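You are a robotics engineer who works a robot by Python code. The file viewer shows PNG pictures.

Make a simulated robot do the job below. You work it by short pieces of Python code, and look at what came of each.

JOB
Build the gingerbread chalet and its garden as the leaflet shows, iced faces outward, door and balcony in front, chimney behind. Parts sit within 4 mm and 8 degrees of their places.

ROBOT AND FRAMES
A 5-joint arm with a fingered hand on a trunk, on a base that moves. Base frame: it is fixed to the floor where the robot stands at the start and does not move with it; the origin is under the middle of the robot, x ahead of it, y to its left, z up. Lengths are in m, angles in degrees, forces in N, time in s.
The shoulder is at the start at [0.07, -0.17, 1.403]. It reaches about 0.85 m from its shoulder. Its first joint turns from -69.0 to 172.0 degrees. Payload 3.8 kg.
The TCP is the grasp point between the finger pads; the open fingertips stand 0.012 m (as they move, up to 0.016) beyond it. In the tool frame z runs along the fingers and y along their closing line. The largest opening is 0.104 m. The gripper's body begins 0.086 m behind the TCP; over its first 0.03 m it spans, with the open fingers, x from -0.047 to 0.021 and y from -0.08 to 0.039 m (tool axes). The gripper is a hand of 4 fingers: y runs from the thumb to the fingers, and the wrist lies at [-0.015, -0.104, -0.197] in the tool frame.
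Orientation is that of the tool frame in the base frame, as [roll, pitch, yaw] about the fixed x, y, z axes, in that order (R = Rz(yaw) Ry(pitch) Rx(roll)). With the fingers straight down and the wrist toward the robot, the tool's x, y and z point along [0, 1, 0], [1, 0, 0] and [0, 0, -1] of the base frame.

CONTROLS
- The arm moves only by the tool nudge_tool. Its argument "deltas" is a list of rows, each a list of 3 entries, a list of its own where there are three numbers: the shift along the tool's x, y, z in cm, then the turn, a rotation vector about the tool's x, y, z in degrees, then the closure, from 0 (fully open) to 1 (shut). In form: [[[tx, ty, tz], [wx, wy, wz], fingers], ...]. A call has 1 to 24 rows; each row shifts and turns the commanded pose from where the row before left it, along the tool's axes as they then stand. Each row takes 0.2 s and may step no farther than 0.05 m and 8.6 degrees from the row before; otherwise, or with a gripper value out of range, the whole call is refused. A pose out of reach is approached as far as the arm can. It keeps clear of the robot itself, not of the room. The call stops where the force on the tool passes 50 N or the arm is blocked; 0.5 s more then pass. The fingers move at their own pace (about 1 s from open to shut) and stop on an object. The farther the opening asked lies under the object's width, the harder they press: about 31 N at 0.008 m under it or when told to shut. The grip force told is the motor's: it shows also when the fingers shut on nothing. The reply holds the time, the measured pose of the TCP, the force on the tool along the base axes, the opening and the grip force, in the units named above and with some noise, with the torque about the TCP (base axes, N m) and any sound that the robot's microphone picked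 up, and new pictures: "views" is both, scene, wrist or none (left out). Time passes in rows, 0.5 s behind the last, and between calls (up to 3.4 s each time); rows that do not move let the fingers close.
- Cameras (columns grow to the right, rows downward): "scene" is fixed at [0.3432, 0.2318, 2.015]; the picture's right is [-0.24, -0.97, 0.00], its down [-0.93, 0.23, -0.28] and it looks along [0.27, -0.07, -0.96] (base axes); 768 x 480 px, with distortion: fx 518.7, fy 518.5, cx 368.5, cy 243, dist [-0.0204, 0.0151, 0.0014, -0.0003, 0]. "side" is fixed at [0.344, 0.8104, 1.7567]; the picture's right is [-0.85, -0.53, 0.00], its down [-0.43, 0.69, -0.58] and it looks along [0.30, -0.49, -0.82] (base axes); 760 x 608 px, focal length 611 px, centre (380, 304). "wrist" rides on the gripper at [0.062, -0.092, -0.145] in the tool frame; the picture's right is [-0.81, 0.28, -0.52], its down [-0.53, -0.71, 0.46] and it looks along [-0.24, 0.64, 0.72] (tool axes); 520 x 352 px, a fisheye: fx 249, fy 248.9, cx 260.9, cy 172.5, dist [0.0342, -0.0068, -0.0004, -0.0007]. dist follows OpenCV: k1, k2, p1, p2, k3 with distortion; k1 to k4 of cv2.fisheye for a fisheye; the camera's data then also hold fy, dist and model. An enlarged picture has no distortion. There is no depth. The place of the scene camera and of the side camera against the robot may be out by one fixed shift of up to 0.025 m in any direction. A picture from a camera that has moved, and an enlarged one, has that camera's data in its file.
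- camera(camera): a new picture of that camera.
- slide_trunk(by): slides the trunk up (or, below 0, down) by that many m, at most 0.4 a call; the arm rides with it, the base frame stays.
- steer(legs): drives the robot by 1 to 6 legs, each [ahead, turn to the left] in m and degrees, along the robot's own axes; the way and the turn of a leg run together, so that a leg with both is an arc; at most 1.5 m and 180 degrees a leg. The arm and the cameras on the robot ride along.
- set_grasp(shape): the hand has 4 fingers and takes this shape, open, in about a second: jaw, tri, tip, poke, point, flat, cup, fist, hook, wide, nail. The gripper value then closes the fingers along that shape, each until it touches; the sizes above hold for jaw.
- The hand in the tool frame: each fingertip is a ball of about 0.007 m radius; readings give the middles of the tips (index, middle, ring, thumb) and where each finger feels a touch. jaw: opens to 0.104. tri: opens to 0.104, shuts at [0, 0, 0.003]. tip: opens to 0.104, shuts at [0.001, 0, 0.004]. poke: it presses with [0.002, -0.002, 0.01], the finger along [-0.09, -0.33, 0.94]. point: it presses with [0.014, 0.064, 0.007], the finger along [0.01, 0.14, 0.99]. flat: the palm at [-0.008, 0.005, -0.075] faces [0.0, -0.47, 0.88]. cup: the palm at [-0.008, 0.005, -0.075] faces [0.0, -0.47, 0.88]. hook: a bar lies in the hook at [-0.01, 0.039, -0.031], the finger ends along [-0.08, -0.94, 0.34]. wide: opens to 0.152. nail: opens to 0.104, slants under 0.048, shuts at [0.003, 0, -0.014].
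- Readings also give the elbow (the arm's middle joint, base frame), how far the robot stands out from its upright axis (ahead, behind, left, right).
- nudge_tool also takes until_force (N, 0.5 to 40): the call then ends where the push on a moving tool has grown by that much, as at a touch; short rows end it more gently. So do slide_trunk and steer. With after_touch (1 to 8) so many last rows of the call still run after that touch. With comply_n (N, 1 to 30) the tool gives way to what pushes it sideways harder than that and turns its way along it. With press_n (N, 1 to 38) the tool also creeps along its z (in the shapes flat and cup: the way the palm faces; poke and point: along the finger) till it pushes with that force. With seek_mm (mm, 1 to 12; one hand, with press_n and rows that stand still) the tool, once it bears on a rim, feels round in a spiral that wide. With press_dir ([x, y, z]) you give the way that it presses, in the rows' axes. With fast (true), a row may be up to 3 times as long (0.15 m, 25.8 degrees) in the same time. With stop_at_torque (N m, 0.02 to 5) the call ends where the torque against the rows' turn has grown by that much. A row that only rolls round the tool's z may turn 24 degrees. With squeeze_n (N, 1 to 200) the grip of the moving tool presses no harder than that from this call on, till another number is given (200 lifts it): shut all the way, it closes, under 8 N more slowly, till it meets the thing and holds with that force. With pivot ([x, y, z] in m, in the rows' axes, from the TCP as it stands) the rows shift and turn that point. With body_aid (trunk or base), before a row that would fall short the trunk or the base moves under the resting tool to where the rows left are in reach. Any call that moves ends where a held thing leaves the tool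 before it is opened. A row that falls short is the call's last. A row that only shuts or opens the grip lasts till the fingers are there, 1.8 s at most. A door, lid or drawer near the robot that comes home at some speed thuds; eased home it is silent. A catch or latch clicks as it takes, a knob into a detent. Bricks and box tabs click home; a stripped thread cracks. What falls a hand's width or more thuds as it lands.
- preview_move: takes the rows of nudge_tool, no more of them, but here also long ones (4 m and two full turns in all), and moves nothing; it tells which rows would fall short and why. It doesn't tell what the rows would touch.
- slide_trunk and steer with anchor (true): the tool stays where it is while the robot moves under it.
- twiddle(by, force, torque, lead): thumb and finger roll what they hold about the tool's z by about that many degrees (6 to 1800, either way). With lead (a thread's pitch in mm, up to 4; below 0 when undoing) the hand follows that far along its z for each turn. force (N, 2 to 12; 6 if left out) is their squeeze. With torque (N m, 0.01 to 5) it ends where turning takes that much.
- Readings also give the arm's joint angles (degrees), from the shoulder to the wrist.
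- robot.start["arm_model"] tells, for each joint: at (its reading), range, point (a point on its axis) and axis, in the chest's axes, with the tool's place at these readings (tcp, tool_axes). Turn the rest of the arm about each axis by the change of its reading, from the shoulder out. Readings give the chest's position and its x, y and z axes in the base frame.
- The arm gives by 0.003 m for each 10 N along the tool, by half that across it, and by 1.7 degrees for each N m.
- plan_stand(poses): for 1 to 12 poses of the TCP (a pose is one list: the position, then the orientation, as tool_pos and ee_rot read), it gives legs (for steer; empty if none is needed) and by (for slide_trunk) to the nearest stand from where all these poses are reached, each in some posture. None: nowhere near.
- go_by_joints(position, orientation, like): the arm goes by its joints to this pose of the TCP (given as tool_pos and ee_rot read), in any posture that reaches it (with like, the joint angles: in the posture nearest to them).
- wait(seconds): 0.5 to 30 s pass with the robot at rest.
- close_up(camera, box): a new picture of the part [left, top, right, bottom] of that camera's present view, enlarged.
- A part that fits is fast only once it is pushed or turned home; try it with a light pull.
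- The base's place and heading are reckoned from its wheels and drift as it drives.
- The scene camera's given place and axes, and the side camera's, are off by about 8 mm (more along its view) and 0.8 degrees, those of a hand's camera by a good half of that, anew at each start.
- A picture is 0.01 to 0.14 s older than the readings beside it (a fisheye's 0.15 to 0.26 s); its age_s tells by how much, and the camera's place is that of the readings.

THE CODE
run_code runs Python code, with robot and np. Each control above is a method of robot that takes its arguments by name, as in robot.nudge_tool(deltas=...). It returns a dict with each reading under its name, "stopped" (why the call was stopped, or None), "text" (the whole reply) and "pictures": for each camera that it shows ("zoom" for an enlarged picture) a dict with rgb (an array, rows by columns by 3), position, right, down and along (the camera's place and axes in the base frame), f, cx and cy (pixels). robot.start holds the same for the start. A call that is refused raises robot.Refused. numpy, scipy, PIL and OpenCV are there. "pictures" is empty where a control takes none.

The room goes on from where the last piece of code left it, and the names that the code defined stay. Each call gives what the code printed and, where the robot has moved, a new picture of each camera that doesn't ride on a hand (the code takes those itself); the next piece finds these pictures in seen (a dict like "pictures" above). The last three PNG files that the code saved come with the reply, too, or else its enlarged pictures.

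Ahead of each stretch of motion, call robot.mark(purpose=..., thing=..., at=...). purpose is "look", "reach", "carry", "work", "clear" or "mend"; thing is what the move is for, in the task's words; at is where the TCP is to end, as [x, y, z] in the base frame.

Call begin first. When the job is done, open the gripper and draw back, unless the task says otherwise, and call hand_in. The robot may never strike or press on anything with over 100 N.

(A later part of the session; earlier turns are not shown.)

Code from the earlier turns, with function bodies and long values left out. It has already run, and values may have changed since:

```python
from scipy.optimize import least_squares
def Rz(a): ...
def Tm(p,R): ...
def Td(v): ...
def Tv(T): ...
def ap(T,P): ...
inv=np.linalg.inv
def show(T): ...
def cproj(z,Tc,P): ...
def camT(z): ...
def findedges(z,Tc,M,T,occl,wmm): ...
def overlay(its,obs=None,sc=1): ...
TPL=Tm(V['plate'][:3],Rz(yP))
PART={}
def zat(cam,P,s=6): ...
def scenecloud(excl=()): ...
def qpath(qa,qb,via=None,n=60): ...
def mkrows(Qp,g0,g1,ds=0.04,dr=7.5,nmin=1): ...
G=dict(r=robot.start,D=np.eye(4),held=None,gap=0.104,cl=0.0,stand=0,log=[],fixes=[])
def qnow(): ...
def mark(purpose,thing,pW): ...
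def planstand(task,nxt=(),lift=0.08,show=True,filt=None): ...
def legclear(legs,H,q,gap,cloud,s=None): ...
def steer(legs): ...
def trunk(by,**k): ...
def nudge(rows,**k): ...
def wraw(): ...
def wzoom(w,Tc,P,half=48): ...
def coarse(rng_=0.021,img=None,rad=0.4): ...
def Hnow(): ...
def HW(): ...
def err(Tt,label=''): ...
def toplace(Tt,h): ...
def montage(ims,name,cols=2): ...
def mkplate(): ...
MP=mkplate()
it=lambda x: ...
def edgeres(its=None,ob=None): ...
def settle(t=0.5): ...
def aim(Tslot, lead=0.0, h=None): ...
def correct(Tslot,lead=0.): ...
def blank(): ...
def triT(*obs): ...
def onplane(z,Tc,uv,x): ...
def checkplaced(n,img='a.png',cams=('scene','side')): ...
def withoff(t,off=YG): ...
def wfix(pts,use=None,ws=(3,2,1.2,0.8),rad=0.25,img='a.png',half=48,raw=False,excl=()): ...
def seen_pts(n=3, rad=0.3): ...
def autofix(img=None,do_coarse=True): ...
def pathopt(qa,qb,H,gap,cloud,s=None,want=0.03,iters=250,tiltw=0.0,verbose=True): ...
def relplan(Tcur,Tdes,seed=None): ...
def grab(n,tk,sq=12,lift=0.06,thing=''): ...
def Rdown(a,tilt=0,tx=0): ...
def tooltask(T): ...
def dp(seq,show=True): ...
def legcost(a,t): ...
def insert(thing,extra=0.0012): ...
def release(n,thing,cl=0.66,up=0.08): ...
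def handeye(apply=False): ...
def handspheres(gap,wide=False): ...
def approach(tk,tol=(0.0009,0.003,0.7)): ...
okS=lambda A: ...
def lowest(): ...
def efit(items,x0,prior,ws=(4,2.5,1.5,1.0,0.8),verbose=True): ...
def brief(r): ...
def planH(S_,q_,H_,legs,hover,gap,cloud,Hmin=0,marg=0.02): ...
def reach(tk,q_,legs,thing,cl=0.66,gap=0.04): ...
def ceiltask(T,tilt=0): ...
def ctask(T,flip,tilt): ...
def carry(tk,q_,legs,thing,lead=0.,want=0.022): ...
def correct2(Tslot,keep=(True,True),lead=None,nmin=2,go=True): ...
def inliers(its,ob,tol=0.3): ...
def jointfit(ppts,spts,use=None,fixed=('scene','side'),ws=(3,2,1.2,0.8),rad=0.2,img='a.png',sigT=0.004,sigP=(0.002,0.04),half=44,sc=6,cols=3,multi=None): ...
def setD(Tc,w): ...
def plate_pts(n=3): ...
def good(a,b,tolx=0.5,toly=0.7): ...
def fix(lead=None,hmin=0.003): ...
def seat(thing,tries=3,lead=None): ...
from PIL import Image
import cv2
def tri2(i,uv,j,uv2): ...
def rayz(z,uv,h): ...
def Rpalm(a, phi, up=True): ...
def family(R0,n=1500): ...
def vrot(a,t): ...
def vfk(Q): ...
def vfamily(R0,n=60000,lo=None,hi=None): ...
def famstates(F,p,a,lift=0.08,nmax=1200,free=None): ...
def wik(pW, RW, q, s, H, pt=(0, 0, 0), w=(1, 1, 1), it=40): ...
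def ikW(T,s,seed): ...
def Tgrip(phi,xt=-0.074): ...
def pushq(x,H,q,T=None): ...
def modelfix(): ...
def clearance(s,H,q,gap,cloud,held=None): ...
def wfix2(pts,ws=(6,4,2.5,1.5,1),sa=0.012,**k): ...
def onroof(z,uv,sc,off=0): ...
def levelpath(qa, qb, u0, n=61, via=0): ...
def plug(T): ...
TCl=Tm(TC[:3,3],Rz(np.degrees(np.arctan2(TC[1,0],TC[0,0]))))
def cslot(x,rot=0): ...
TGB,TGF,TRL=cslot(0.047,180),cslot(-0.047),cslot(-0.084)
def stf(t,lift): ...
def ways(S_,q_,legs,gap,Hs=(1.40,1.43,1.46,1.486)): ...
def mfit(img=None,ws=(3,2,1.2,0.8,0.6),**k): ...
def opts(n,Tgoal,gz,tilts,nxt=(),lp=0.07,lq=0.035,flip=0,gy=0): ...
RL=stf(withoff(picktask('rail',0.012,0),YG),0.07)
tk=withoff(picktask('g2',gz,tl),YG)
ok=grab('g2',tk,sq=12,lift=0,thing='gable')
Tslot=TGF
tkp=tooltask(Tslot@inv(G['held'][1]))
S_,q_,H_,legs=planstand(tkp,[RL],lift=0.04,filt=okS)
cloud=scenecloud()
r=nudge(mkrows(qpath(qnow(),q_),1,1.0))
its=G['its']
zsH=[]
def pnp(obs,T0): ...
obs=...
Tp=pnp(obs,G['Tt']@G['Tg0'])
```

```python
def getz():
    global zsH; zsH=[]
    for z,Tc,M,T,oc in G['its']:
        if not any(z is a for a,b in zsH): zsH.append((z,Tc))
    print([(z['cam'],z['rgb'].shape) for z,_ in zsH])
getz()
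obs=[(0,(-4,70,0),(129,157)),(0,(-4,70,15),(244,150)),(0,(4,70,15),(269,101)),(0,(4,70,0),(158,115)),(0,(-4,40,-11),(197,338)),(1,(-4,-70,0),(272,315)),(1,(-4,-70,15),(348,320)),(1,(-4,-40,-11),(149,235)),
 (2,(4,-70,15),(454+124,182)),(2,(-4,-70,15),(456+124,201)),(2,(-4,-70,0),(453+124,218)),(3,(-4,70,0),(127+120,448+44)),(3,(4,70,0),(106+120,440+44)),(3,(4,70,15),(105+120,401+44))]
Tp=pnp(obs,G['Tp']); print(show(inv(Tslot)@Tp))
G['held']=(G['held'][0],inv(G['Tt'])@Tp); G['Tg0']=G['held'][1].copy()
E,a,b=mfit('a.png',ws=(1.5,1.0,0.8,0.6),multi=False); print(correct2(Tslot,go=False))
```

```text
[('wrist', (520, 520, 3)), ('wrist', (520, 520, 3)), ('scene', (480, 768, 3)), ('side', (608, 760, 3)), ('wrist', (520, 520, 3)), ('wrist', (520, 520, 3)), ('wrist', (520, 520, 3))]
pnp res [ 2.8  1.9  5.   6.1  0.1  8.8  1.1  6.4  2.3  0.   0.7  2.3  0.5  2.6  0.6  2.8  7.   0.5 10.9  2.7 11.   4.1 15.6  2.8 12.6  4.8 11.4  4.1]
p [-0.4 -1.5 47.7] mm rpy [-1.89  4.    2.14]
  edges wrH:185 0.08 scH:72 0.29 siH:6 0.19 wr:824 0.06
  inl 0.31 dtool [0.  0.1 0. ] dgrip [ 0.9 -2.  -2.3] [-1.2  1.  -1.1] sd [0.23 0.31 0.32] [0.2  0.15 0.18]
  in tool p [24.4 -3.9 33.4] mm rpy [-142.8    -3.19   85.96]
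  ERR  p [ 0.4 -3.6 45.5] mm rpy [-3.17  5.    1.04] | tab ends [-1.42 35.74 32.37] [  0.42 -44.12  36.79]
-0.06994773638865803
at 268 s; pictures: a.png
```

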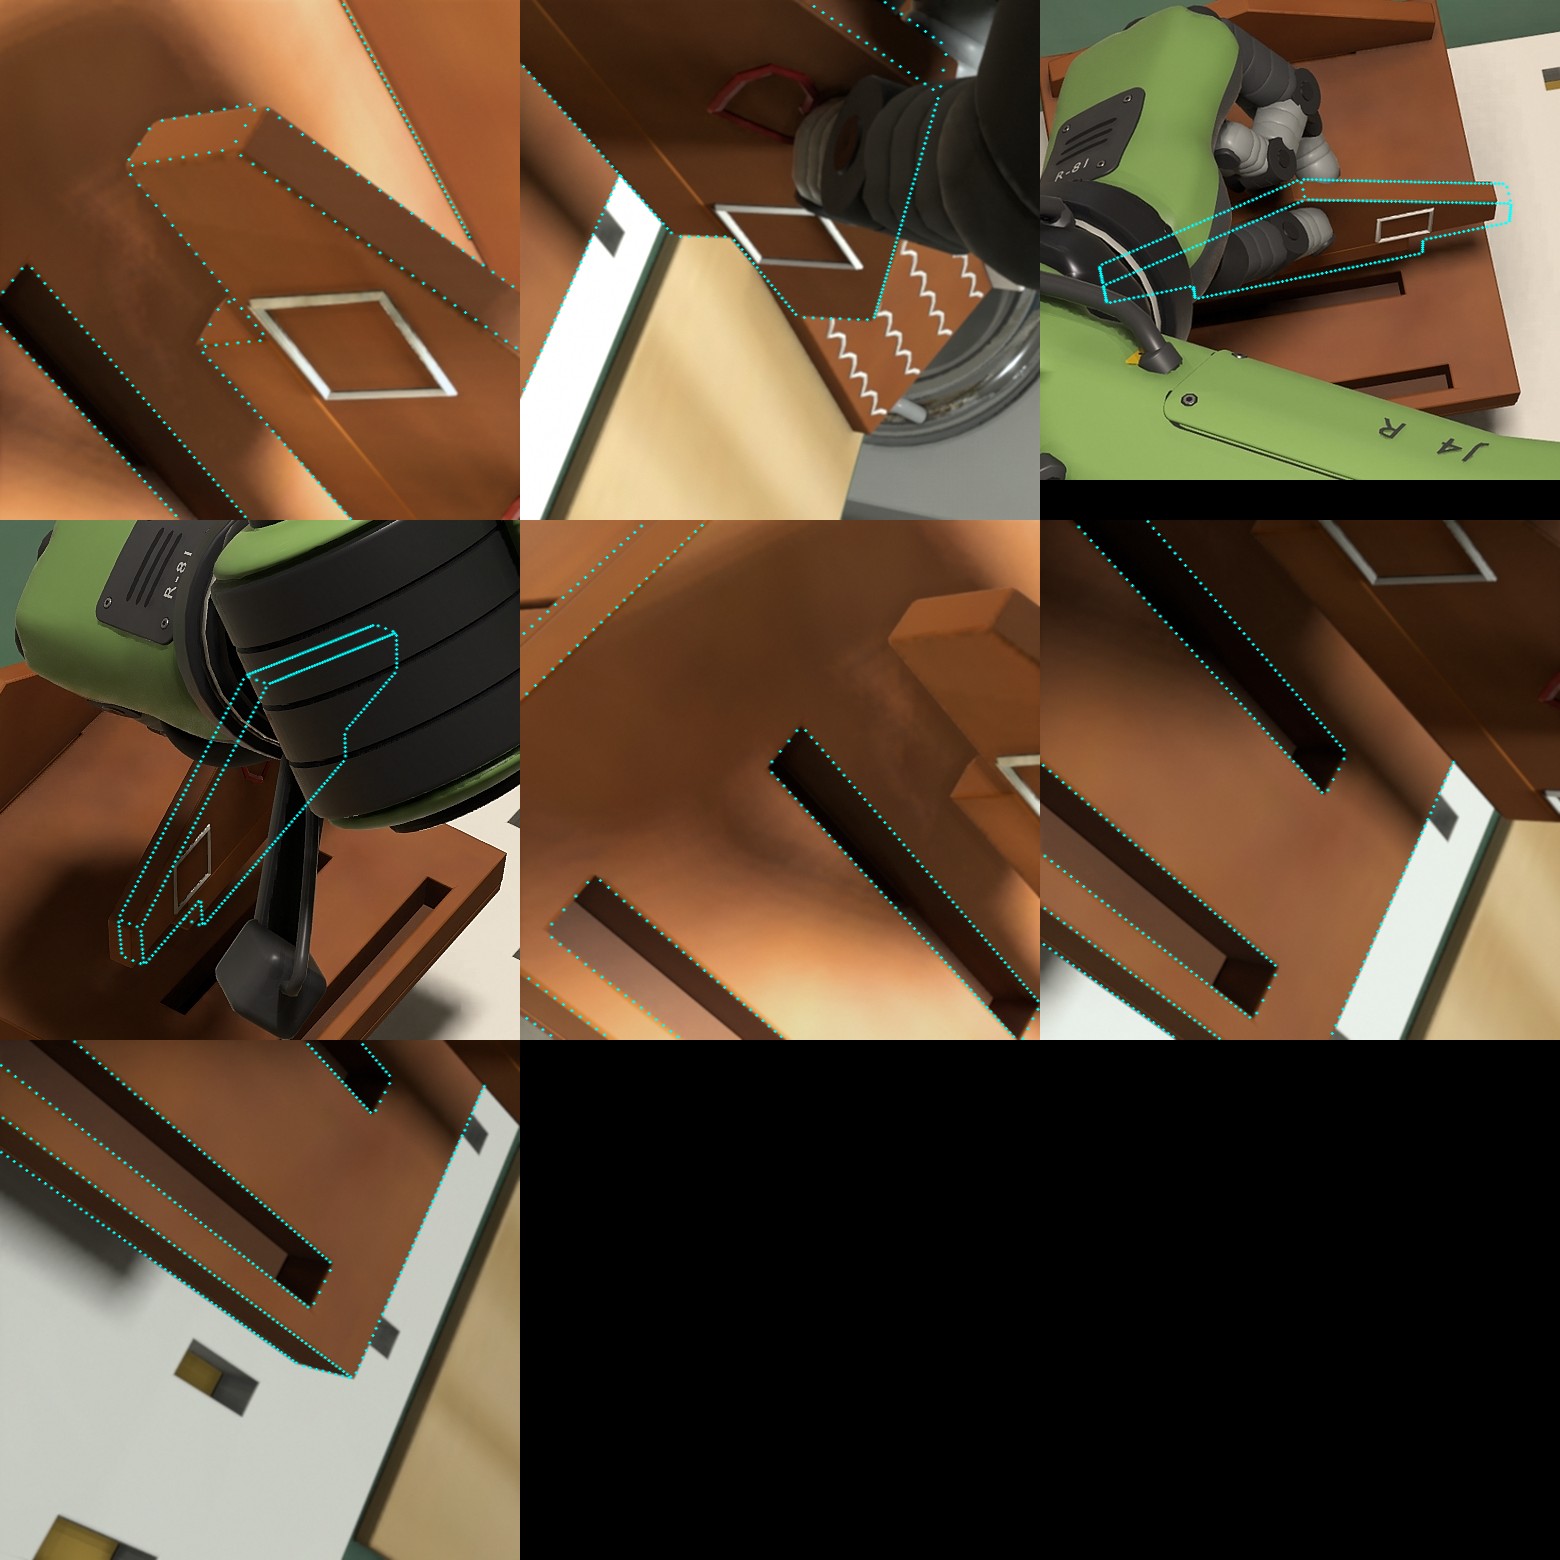

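```python
ctr=ap(TCl,[-0.02,-0.02,0.0]); zs=[zat(c,ctr,4) for c in('scene','side')]
its=[(z,camT(z),M,T,[]) for z in zs for M,T in [(PART['ceil']['M'],PART['ceil']['T']),(MP,TPL),(PART['g1']['M'],PART['g1']['T'])]]
montage(overlay(its,sc=1),'a.png')
getz(); print(show(zsH[0][1]), show(G['D']@camT(wraw())))
for P,ow,os_ in [((-4,70,0),(129,160),(130+120,447+44))]:
    X=triT((zsH[0][0],zsH[0][1],ow),(zsH[3][0],zsH[3][1],os_)); print(ap(inv(Tslot),X)*1000, cproj(zsH[0][0],zsH[0][1],X[None]),cproj(zsH[3][0],zsH[3][1],X[None]))
print([np.round(F*1000,1).tolist() for F in G['held'][0].F][0], PART['g2']['kind'])
```

```text
[('wrist', (520, 520, 3)), ('wrist', (520, 520, 3)), ('scene', (480, 768, 3)), ('side', (608, 760, 3)), ('wrist', (520, 520, 3)), ('wrist', (520, 520, 3)), ('wrist', (520, 520, 3))]
p [ 602.5  234.8 1100.4] mm rpy [-178.42  -66.53  -50.74] p [ 602.4  234.7 1100.7] mm rpy [-178.13  -66.45  -51.  ]
[ 3.4497 59.9892 32.0257] [[123.7553 159.2646]] [[250.0649 488.9236]]
[[-3.8, -69.8, 0.2], [-3.8, -39.8, 0.2], [-3.8, -39.8, -10.8], [-3.8, 39.8, -10.8], [-3.8, 39.8, 0.2], [-3.8, 69.8, 0.2], [-3.8, 69.8, 15.0], [-3.8, 0.0, 49.8], [-3.8, -69.8, 15.0]] gable
at 268 s; pictures: a.png
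```

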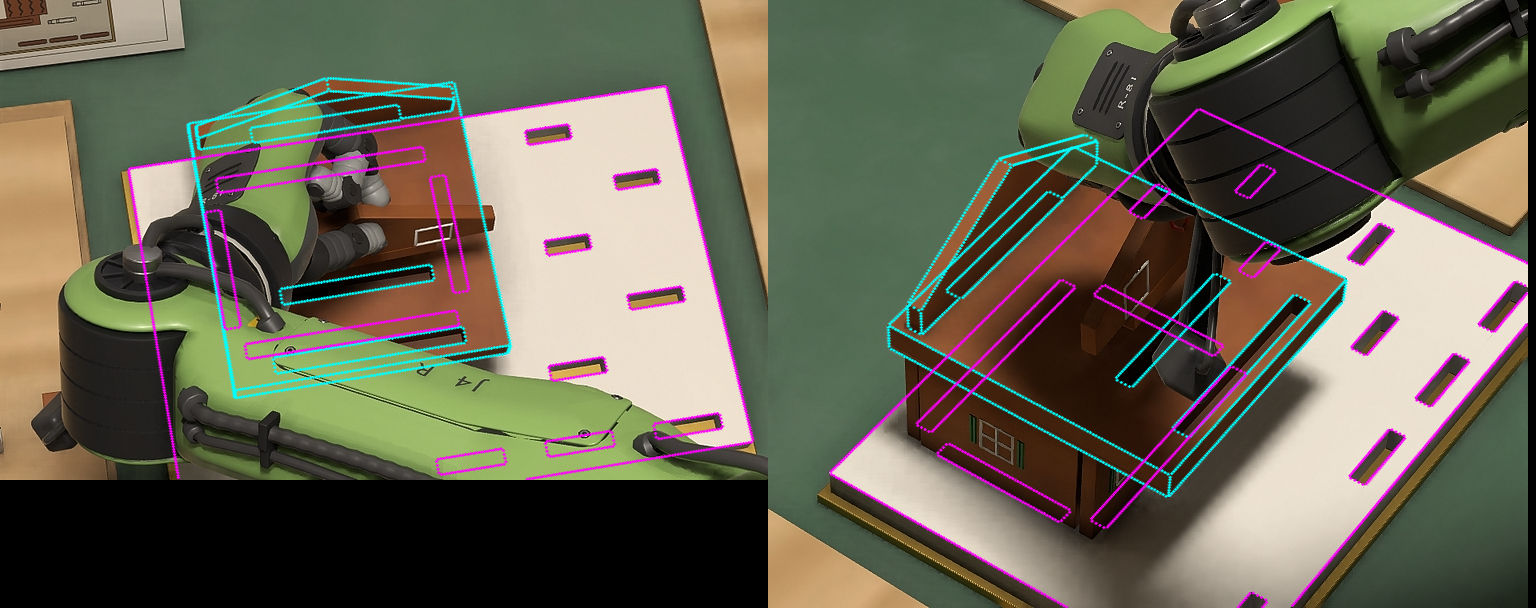

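```python
Tp=G['Tp']; w=wraw(); Tcw=zsH[0][1]
ZZ=[(wzoom(w,Tcw,ap(Tp,[0,0.055,0.005]),50),Tcw),(wzoom(w,Tcw,ap(Tp,[0,-0.05,0.005]),25),Tcw)]+[(z,camT(z)) for z in (zat('scene',ap(Tp,[0,-0.04,0.01]),12),zat('side',ap(Tp,[0,0.05,0.01]),12))]
def en(z,g=0.6,s=1): im=np.asarray(z['rgb'],float); return np.array(Image.fromarray((255*(im/255)**g).astype(np.uint8)).resize((im.shape[1]*s,im.shape[0]*s),Image.LANCZOS))
Image.fromarray(np.hstack([en(ZZ[0][0]),en(ZZ[1][0])])).save('a.png'); Image.fromarray(en(ZZ[2][0])).save('b.png'); Image.fromarray(en(ZZ[3][0],0.5)).save('c.png')
```

```text
at 268 s; pictures: a.png, b.png, c.png
```

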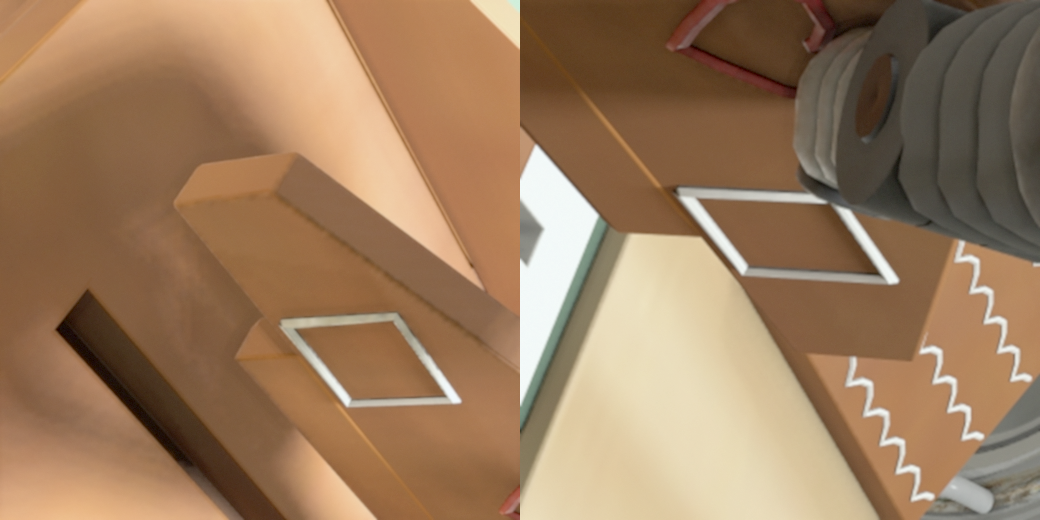

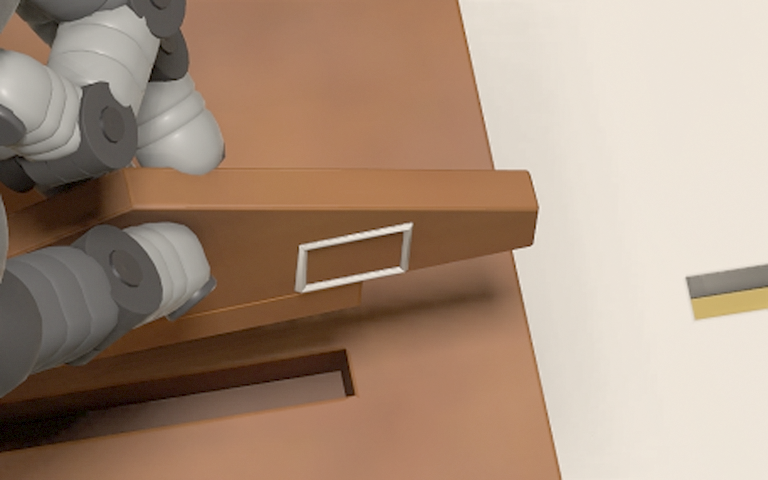

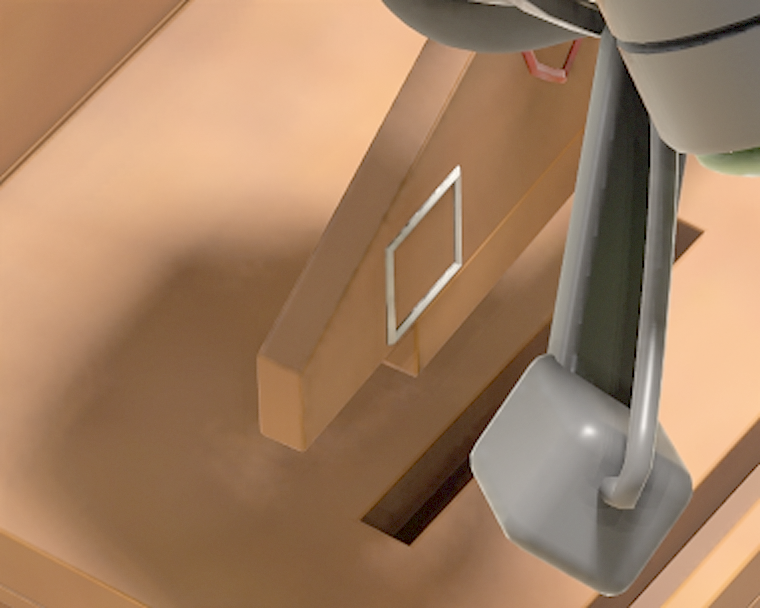

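```python
obs=[(0,(-4,70,0),(174,205)),(0,(-4,70,15),(274,196)),(0,(4,70,15),(297,152)),(0,(4,70,0),(198,165)),(0,(-4,40,-11),(235,357)),
(1,(-4,-40,-11),(92,231)),(1,(-4,-40,0),(185,237)),(1,(-4,-70,0),(286,353)),(1,(-4,-70,15),(393,360)),
(2,(-4,0,50),(132,209)),(2,(4,0,50),(127,168)),(2,(4,-70,15),(527,171)),(2,(-4,-70,15),(538,208)),(2,(-4,-70,0),(533,245)),(2,(-4,-40,-11),(360,305)),
(3,(4,70,15),(257,353)),(3,(-4,70,15),(302,372)),(3,(-4,70,0),(304,451)),(3,(4,70,0),(260,433)),(3,(-4,40,-11),(417,376))]
def pnp2(obs,T0,ZZ,wcam=False):
    def f(x):
        o=[]
        for i,P,uv in obs:
            z,Tc=ZZ[i]; X=ap(T0@Td(x[:6]),np.array([P])/1000)
            if z['cam']=='wrist' and wcam: Tc=Tm(Tc[:3,3]+x[6:9],Tc[:3,:3])
            o.append((cproj(z,Tc,X)[0]-uv)/z['f']*np.linalg.norm(X-Tc[:3,3])*1000)
        return np.r_[np.concatenate(o),x[:3]/0.05,x[3:6]/0.5,x[6:]/0.05]
    s=least_squares(f,np.zeros(9)); print('res mm',s.fun[:-9].round(1),'dcam',(s.x[6:]*1000).round(1)); return T0@Td(s.x[:6])
for sel,wc in [((0,1,2,3),False),((0,1,2,3),True),((2,3),False),((0,1),False)]:
    T=pnp2([o for o in obs if o[0] in sel],G['Tp'],ZZ,wc); print(sel,wc,show(inv(Tslot)@T))
```

```text
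res mm [-0.6 -2.3 -0.9 -2.9 -0.4 -3.   0.  -2.8 -0.1 -1.5  0.8 -1.1  0.1 -1.5 -0.2 -1.2  0.9 -1.2  0.9  0.2 -0.  -0.2  1.5  0.2  1.6  1.1  1.6  1.1  1.4  1.5  1.5  0.1  1.9  0.2  2.4 -0.3  1.9 -0.6  2.6
 -0.5] dcam [0. 0. 0.]
(0, 1, 2, 3) False p [-0.1  0.3 48.4] mm rpy [-2.34  4.25  1.73]
res mm [-0.   0.1 -0.5 -0.2  0.1 -0.3  0.7 -0.4  0.3  0.4  0.5  0.  -0.3 -0.1 -0.9  0.1  0.   0.4  0.2  0.1 -0.7 -0.4  0.2 -0.8  0.2  0.2  0.1 -0.1 -0.2 -0.  -0.1  0.4  0.4  0.6  0.4  0.  -0.1 -0.4  0.2
 -0.1] dcam [ 2.7  3.1 -0.3]
(0, 1, 2, 3) True p [ 1.8  1.3 47.3] mm rpy [-1.87  2.75  2.02]
res mm [ 0.5  0.2 -0.5 -0.4  0.2 -0.5  0.2  0.4 -0.   0.1 -0.3  0.1 -0.2  0.2  0.3  0.5  0.2 -0.1 -0.3 -0.5  0.  -0.1] dcam [0. 0. 0.]
(2, 3) False p [ 2.   1.3 46.9] mm rpy [-1.54  2.66  1.98]
res mm [-0.2  0.2 -0.5 -0.1  0.  -0.3  0.5 -0.3  0.2  0.6  0.6  0.1 -0.2 -0.1 -0.7 -0.1  0.3  0.1] dcam [0. 0. 0.]
(0, 1) False p [-1.  -1.5 48. ] mm rpy [-1.76  3.36  2.3 ]
at 268 s; pictures: none, as the robot has not moved
```

```python
G['held']=(G['held'][0],inv(G['Tt'])@T); G['Tg0']=G['held'][1].copy()
settle(); coarse(0.008)
E,a,b=mfit('a.png',ws=(2,1.2,0.8,0.6),multi=False); print(correct2(Tslot,go=False))
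```

```text
t 268.7  F [-0.04, -0.17, -0.31] gap 0.0015 grip 11.9 q [-25.2  56.  101.  -83.5  54.3] H 1.486 [0.9, 2.3, None, -6.0] 
  coarse 2.0 0.7 -0.3 score 22.1 next 17.9 n 805
  edges wrH:193 0.19 scH:112 0.28 siH:74 0.19 wr:819 0.07
  inl 0.45 dtool [ 0.3  1.  -0. ] dgrip [ 1.3 -1.4 -2.2] [-1.4 -0.  -1.4] sd [0.15 0.28 0.27] [0.15 0.13 0.12]
  in tool p [24.8 -4.1 32.8] mm rpy [-142.88   -1.96   87.16]
  ERR  p [ 1.4 -1.5 46.2] mm rpy [-3.28  3.47  0.89] | tab ends [ 0.02 37.8  32.96] [  1.54 -42.06  37.52]
-0.05919258804690952
at 269 s; pictures: scene, side, a.png
```

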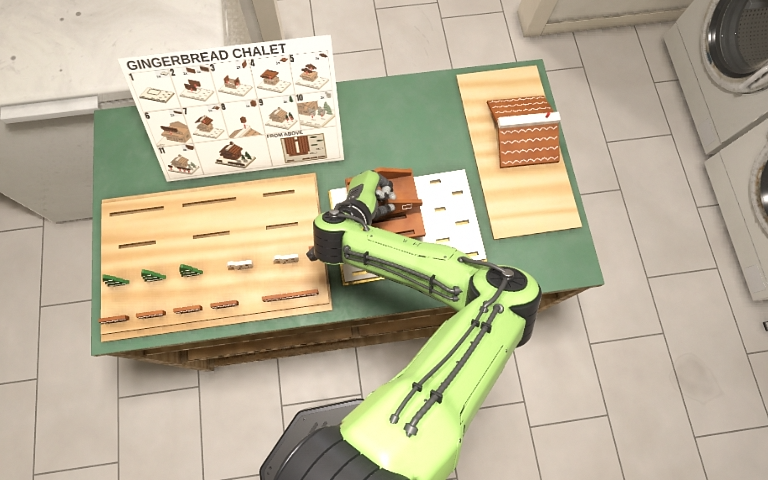

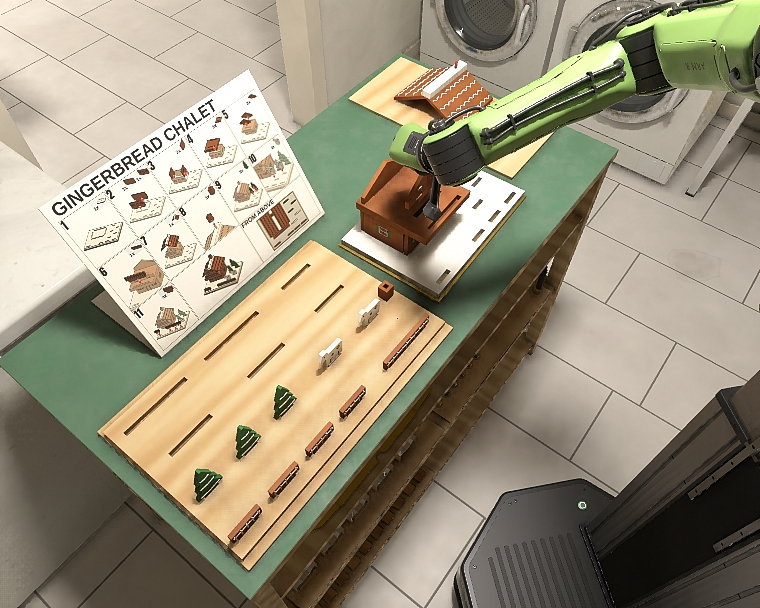

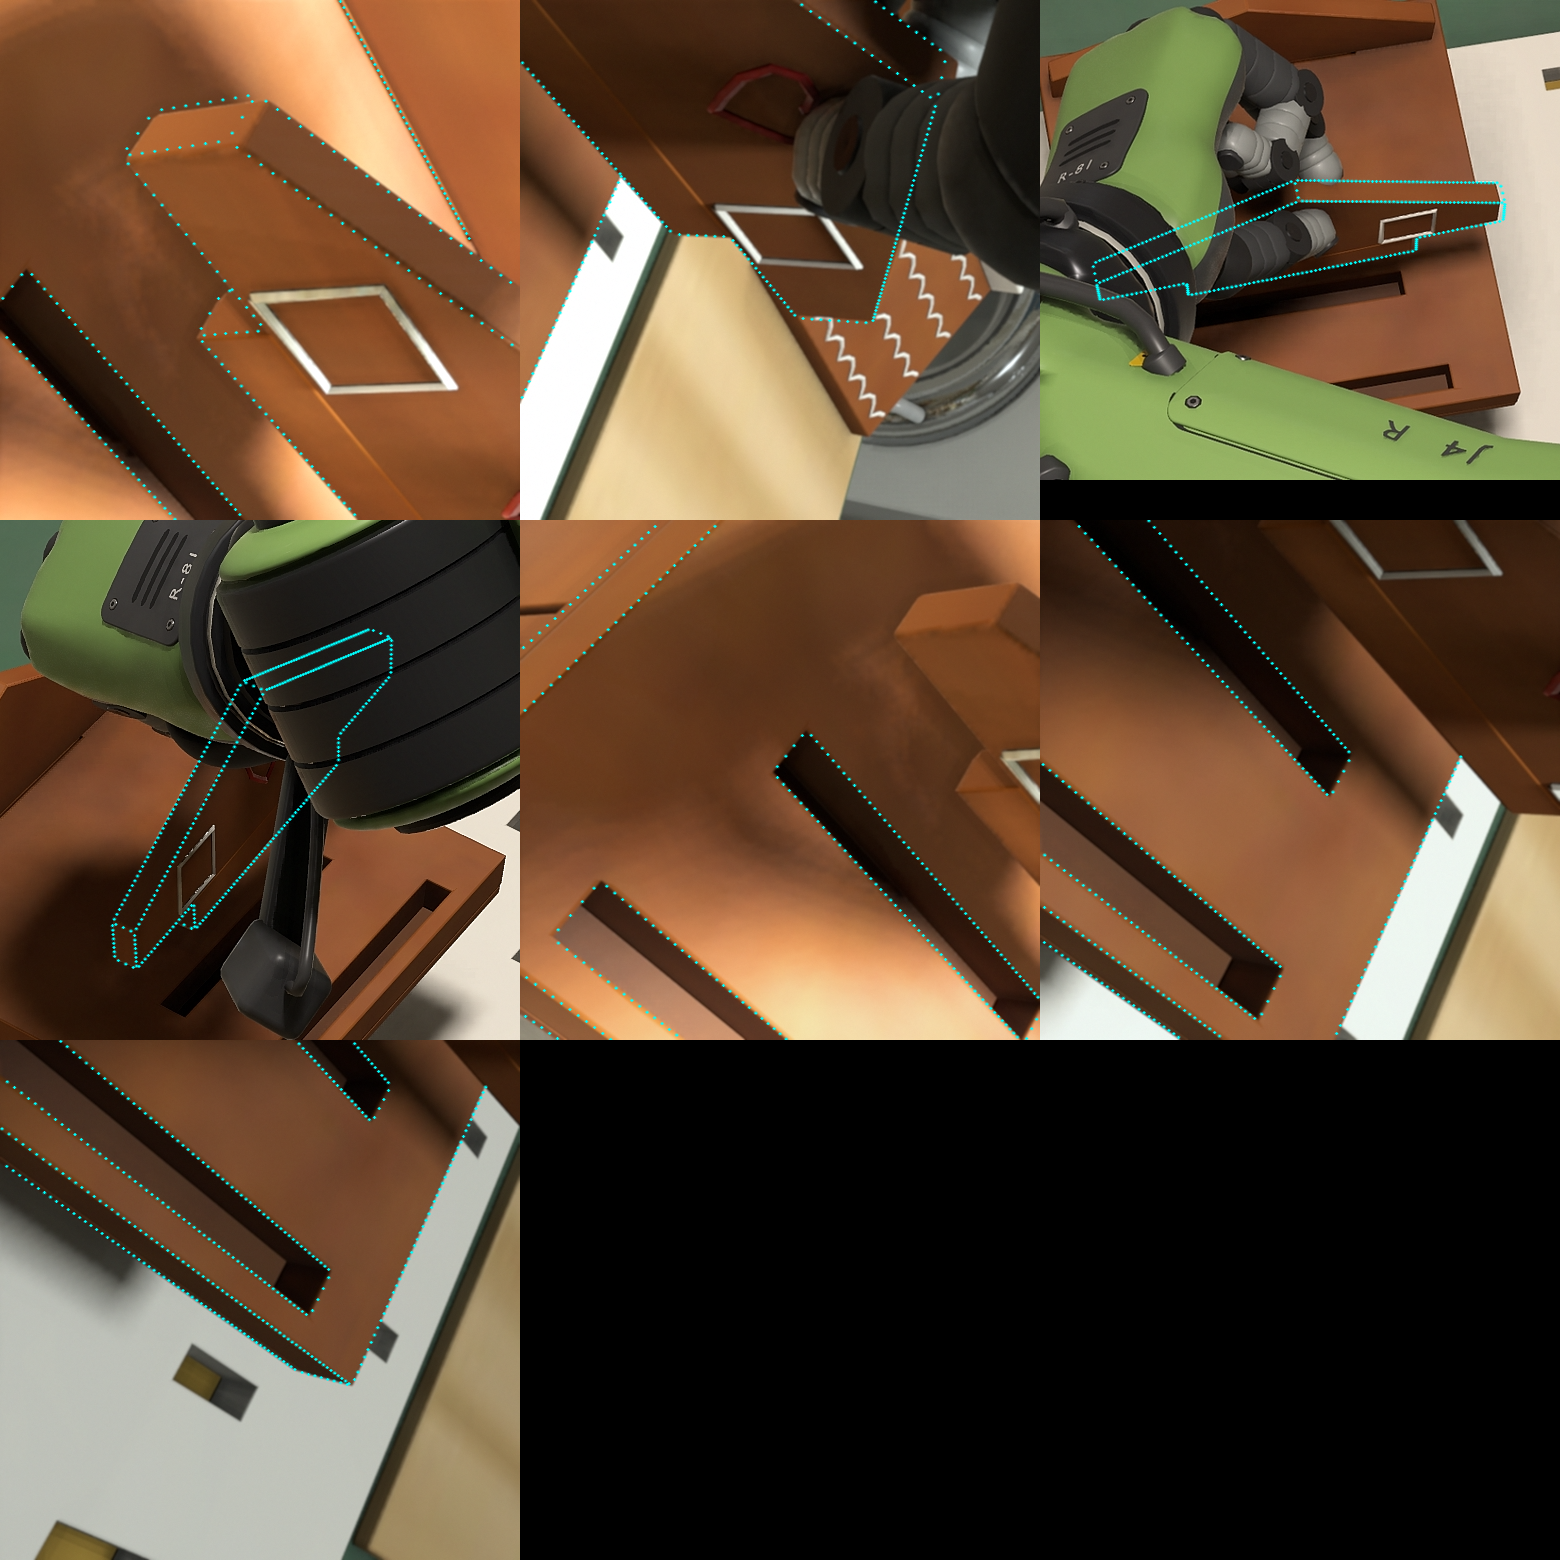

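```python
getz(); Tp0=G['Tt']@G['Tg0']; print(show(inv(Tslot)@Tp0)); M=G['held'][0]; G['mask']=G['Tt']; ims=[]
for z,Tc in zsH[:4]:
    o=findedges(z,Tc,M,Tp0,[],2.0); im=en(z)
    if o:
        res_=np.sum((cproj(z,Tc,ap(Tp0,o['P']))-o['uv'])*o['n'],1)/o['ppm']
        print(z['cam'],[(int(e),int((o['eid']==e).sum()),round(float(np.median(res_[o['eid']==e])),2),(M.E[e][0]*1000).round().tolist(),(M.E[e][1]*1000).round().tolist()) for e in np.unique(o['eid'])])
        for u in o['uv']: cv2.circle(im,(int(u[0]),int(u[1])),1,(255,0,0),-1)
    S=M.samples(); 
    for u in cproj(z,Tc,ap(Tp0,S[:,:3])): cv2.circle(im,(int(u[0]),int(u[1])),0,(0,0,255),-1)
    ims.append(im)
G['mask']=None; montage(ims,'a.png')
```

```text
[('wrist', (520, 520, 3)), ('wrist', (520, 520, 3)), ('scene', (480, 768, 3)), ('side', (608, 760, 3)), ('wrist', (520, 520, 3)), ('wrist', (520, 520, 3)), ('wrist', (520, 520, 3))]
p [ 0.2 -0.1 48.4] mm rpy [-1.82  3.54  2.28]
wrist [(5, 25, -0.38, [-4.0, -40.0, -11.0], [-4.0, 40.0, -11.0]), (7, 3, -0.75, [-4.0, 40.0, -11.0], [4.0, 40.0, -11.0]), (8, 4, 0.29, [-4.0, 40.0, -11.0], [-4.0, 40.0, 0.0]), (10, 18, -0.23, [-4.0, 40.0, 0.0], [-4.0, 70.0, 0.0]), (12, 3, -0.52, [-4.0, 70.0, 0.0], [4.0, 70.0, 0.0]), (13, 8, -0.67, [-4.0, 70.0, 0.0], [-4.0, 70.0, 15.0]), (14, 8, -0.21, [4.0, 70.0, 0.0], [4.0, 70.0, 15.0]), (15, 3, -0.25, [-4.0, 70.0, 15.0], [4.0, 70.0, 15.0]), (16, 24, 0.0, [-4.0, 70.0, 15.0], [-4.0, 0.0, 50.0]), (17, 22, -0.0, [4.0, 70.0, 15.0], [4.0, 0.0, 50.0])]
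wrist [(0, 15, -1.15, [-4.0, -70.0, 0.0], [-4.0, -40.0, 0.0]), (2, 6, -0.38, [-4.0, -40.0, 0.0], [-4.0, -40.0, -11.0]), (5, 33, -0.51, [-4.0, -40.0, -11.0], [-4.0, 40.0, -11.0]), (16, 10, -0.24, [-4.0, 70.0, 15.0], [-4.0, 0.0, 50.0]), (17, 2, 0.1, [4.0, 70.0, 15.0], [4.0, 0.0, 50.0]), (18, 1, 0.13, [-4.0, 0.0, 50.0], [4.0, 0.0, 50.0]), (19, 15, 0.3, [-4.0, 0.0, 50.0], [-4.0, -70.0, 15.0]), (22, 8, -0.38, [-4.0, -70.0, 15.0], [-4.0, -70.0, 0.0])]
scene [(0, 17, -0.02, [-4.0, -70.0, 0.0], [-4.0, -40.0, 0.0]), (2, 2, 0.37, [-4.0, -40.0, 0.0], [-4.0, -40.0, -11.0]), (5, 21, 0.36, [-4.0, -40.0, -11.0], [-4.0, 40.0, -11.0]), (16, 5, 0.16, [-4.0, 70.0, 15.0], [-4.0, 0.0, 50.0]), (17, 4, -1.23, [4.0, 70.0, 15.0], [4.0, 0.0, 50.0]), (18, 3, 0.74, [-4.0, 0.0, 50.0], [4.0, 0.0, 50.0]), (19, 49, -0.31, [-4.0, 0.0, 50.0], [-4.0, -70.0, 15.0]), (20, 31, 0.08, [4.0, 0.0, 50.0], [4.0, -70.0, 15.0]), (21, 3, 0.51, [-4.0, -70.0, 15.0], [4.0, -70.0, 15.0]), (22, 8, 0.67, [-4.0, -70.0, 15.0], [-4.0, -70.0, 0.0])]
side [(5, 25, 0.68, [-4.0, -40.0, -11.0], [-4.0, 40.0, -11.0]), (8, 2, -1.48, [-4.0, 40.0, -11.0], [-4.0, 40.0, 0.0]), (10, 10, 0.73, [-4.0, 40.0, 0.0], [-4.0, 70.0, 0.0]), (12, 2, -1.33, [-4.0, 70.0, 0.0], [4.0, 70.0, 0.0]), (13, 3, 1.83, [-4.0, 70.0, 0.0], [-4.0, 70.0, 15.0]), (14, 8, -1.68, [4.0, 70.0, 0.0], [4.0, 70.0, 15.0]), (15, 2, -1.01, [-4.0, 70.0, 15.0], [4.0, 70.0, 15.0]), (16, 7, 0.71, [-4.0, 70.0, 15.0], [-4.0, 0.0, 50.0]), (17, 19, -0.97, [4.0, 70.0, 15.0], [4.0, 0.0, 50.0])]
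at 269 s; pictures: a.png
```

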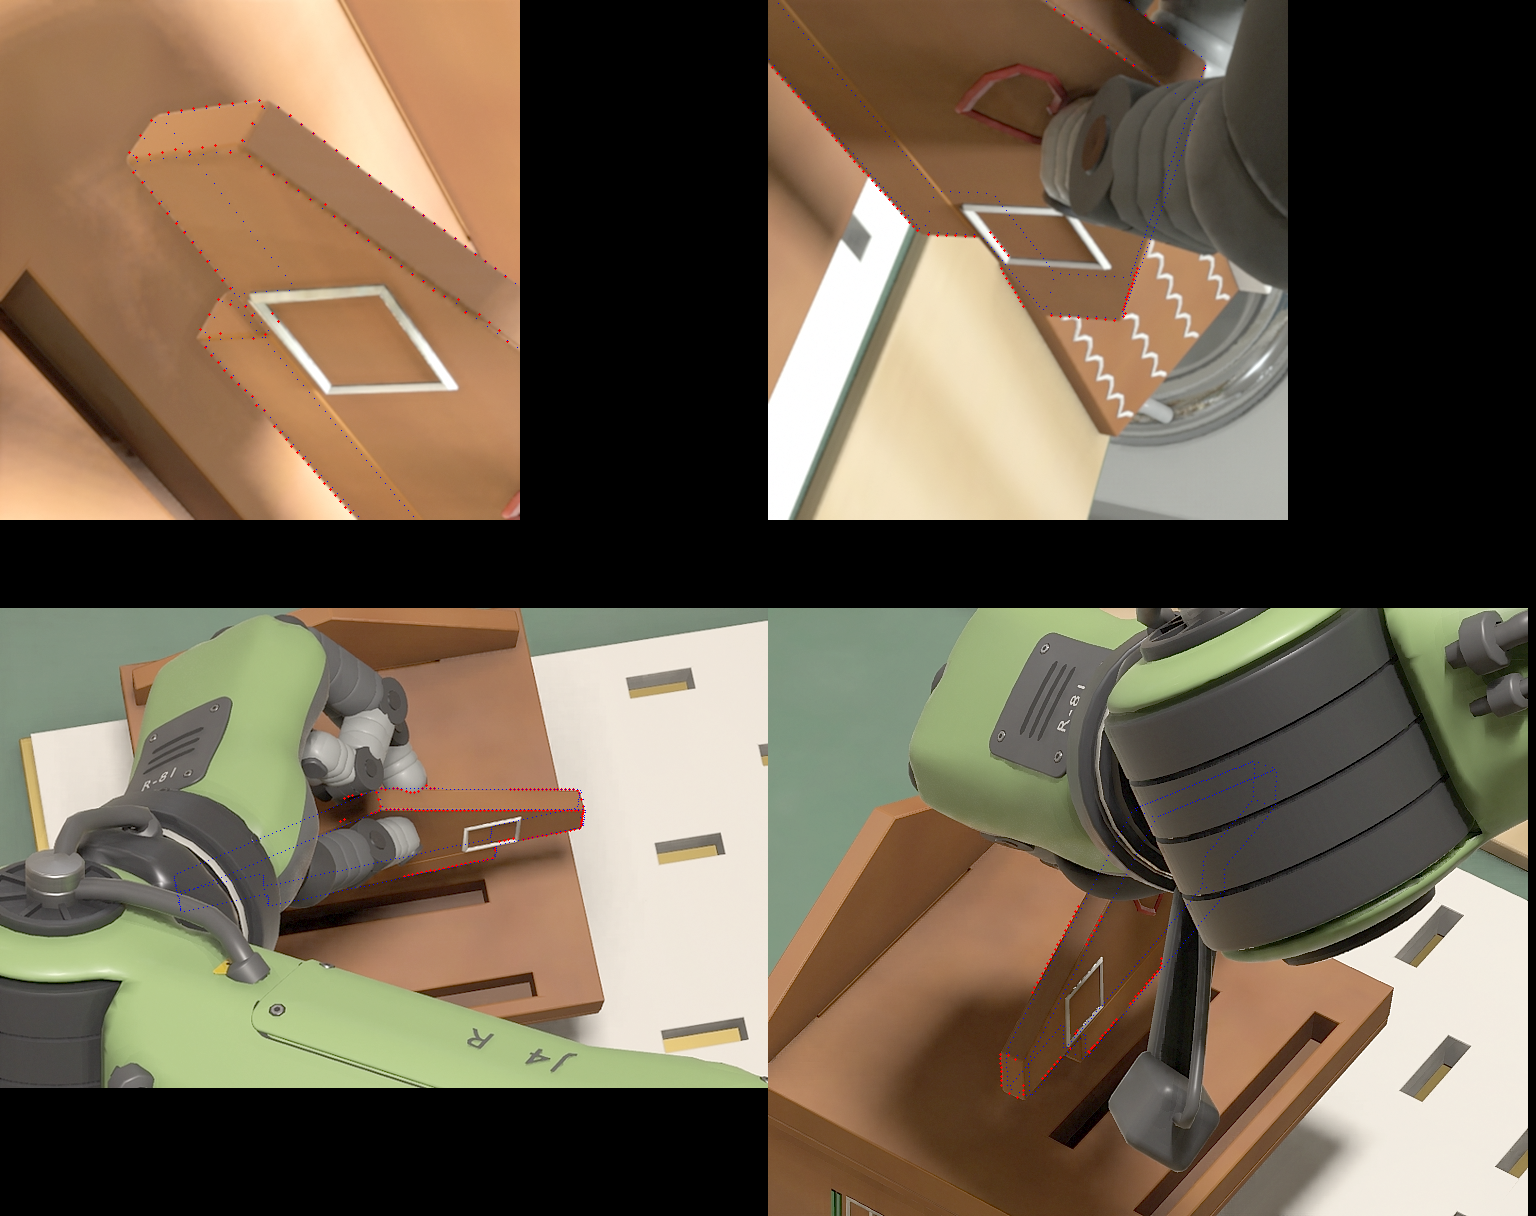

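```python
Tp=Tp0@Td(0.4*Tv(inv(Tp0)@G['Tp'])); G['Tp']=Tp; G['held']=(M,inv(G['Tt'])@Tp); G['Tg0']=G['held'][1].copy(); err(Tslot)
dz=correct2(Tslot,lead=-1.0,go=False); print(dz)
dz=correct2(Tslot,lead=-1.0,nmin=3); trunk(dz+0.011+0.007); settle()
E,a,b=mfit('a.png',ws=(2.5,1.5,1.0,0.7),multi=False)
```

```text
ERR  p [ 0.7 -0.7 47.5] mm rpy [-2.4   3.52  1.72] | tab ends [-1.26 38.81 34.89] [  1.35 -41.08  38.24]
-0.060287265765057274
 t 269.6  F [0.3, 0.7, -0.2] gap 0.0011 grip 11.7 q [-27.9  58.5 104.1 -85.4  60.8] H 1.486 [0.5, 1.3, None, -6.4] 
 t 270.7  F [0.5, 0.5, -0.7] gap 0.0011 grip 12.3 q [-27.9  58.6 104.2 -85.5  60.9] H 1.444 [1.3, 2.1, None, -6.4] 
 t 271.2  F [0.4, 0.21, -0.85] gap 0.0011 grip 12.1 q [-28.   58.6 104.2 -85.4  60.9] H 1.444 [1.2, 1.6, None, -6.3] 
  edges wrH:173 0.10 scH:122 0.14 siH:100 0.10 wr:725 0.06
  inl 0.66 dtool [ 1.5  2.7 -0.7] dgrip [-1.6  0.7  0.1] [-0.1  0.9  1. ] sd [0.1  0.16 0.16] [0.12 0.12 0.08]
  in tool p [25.  -6.4 30.7] mm rpy [-142.12   -1.59   85.14]
  ERR  p [-0.8  0.7 17. ] mm rpy [-1.42  0.83  0.78] | tab ends [-1.51 40.46  5.01] [ -0.39 -39.51   6.98]
at 271 s; pictures: scene, side, a.png
```

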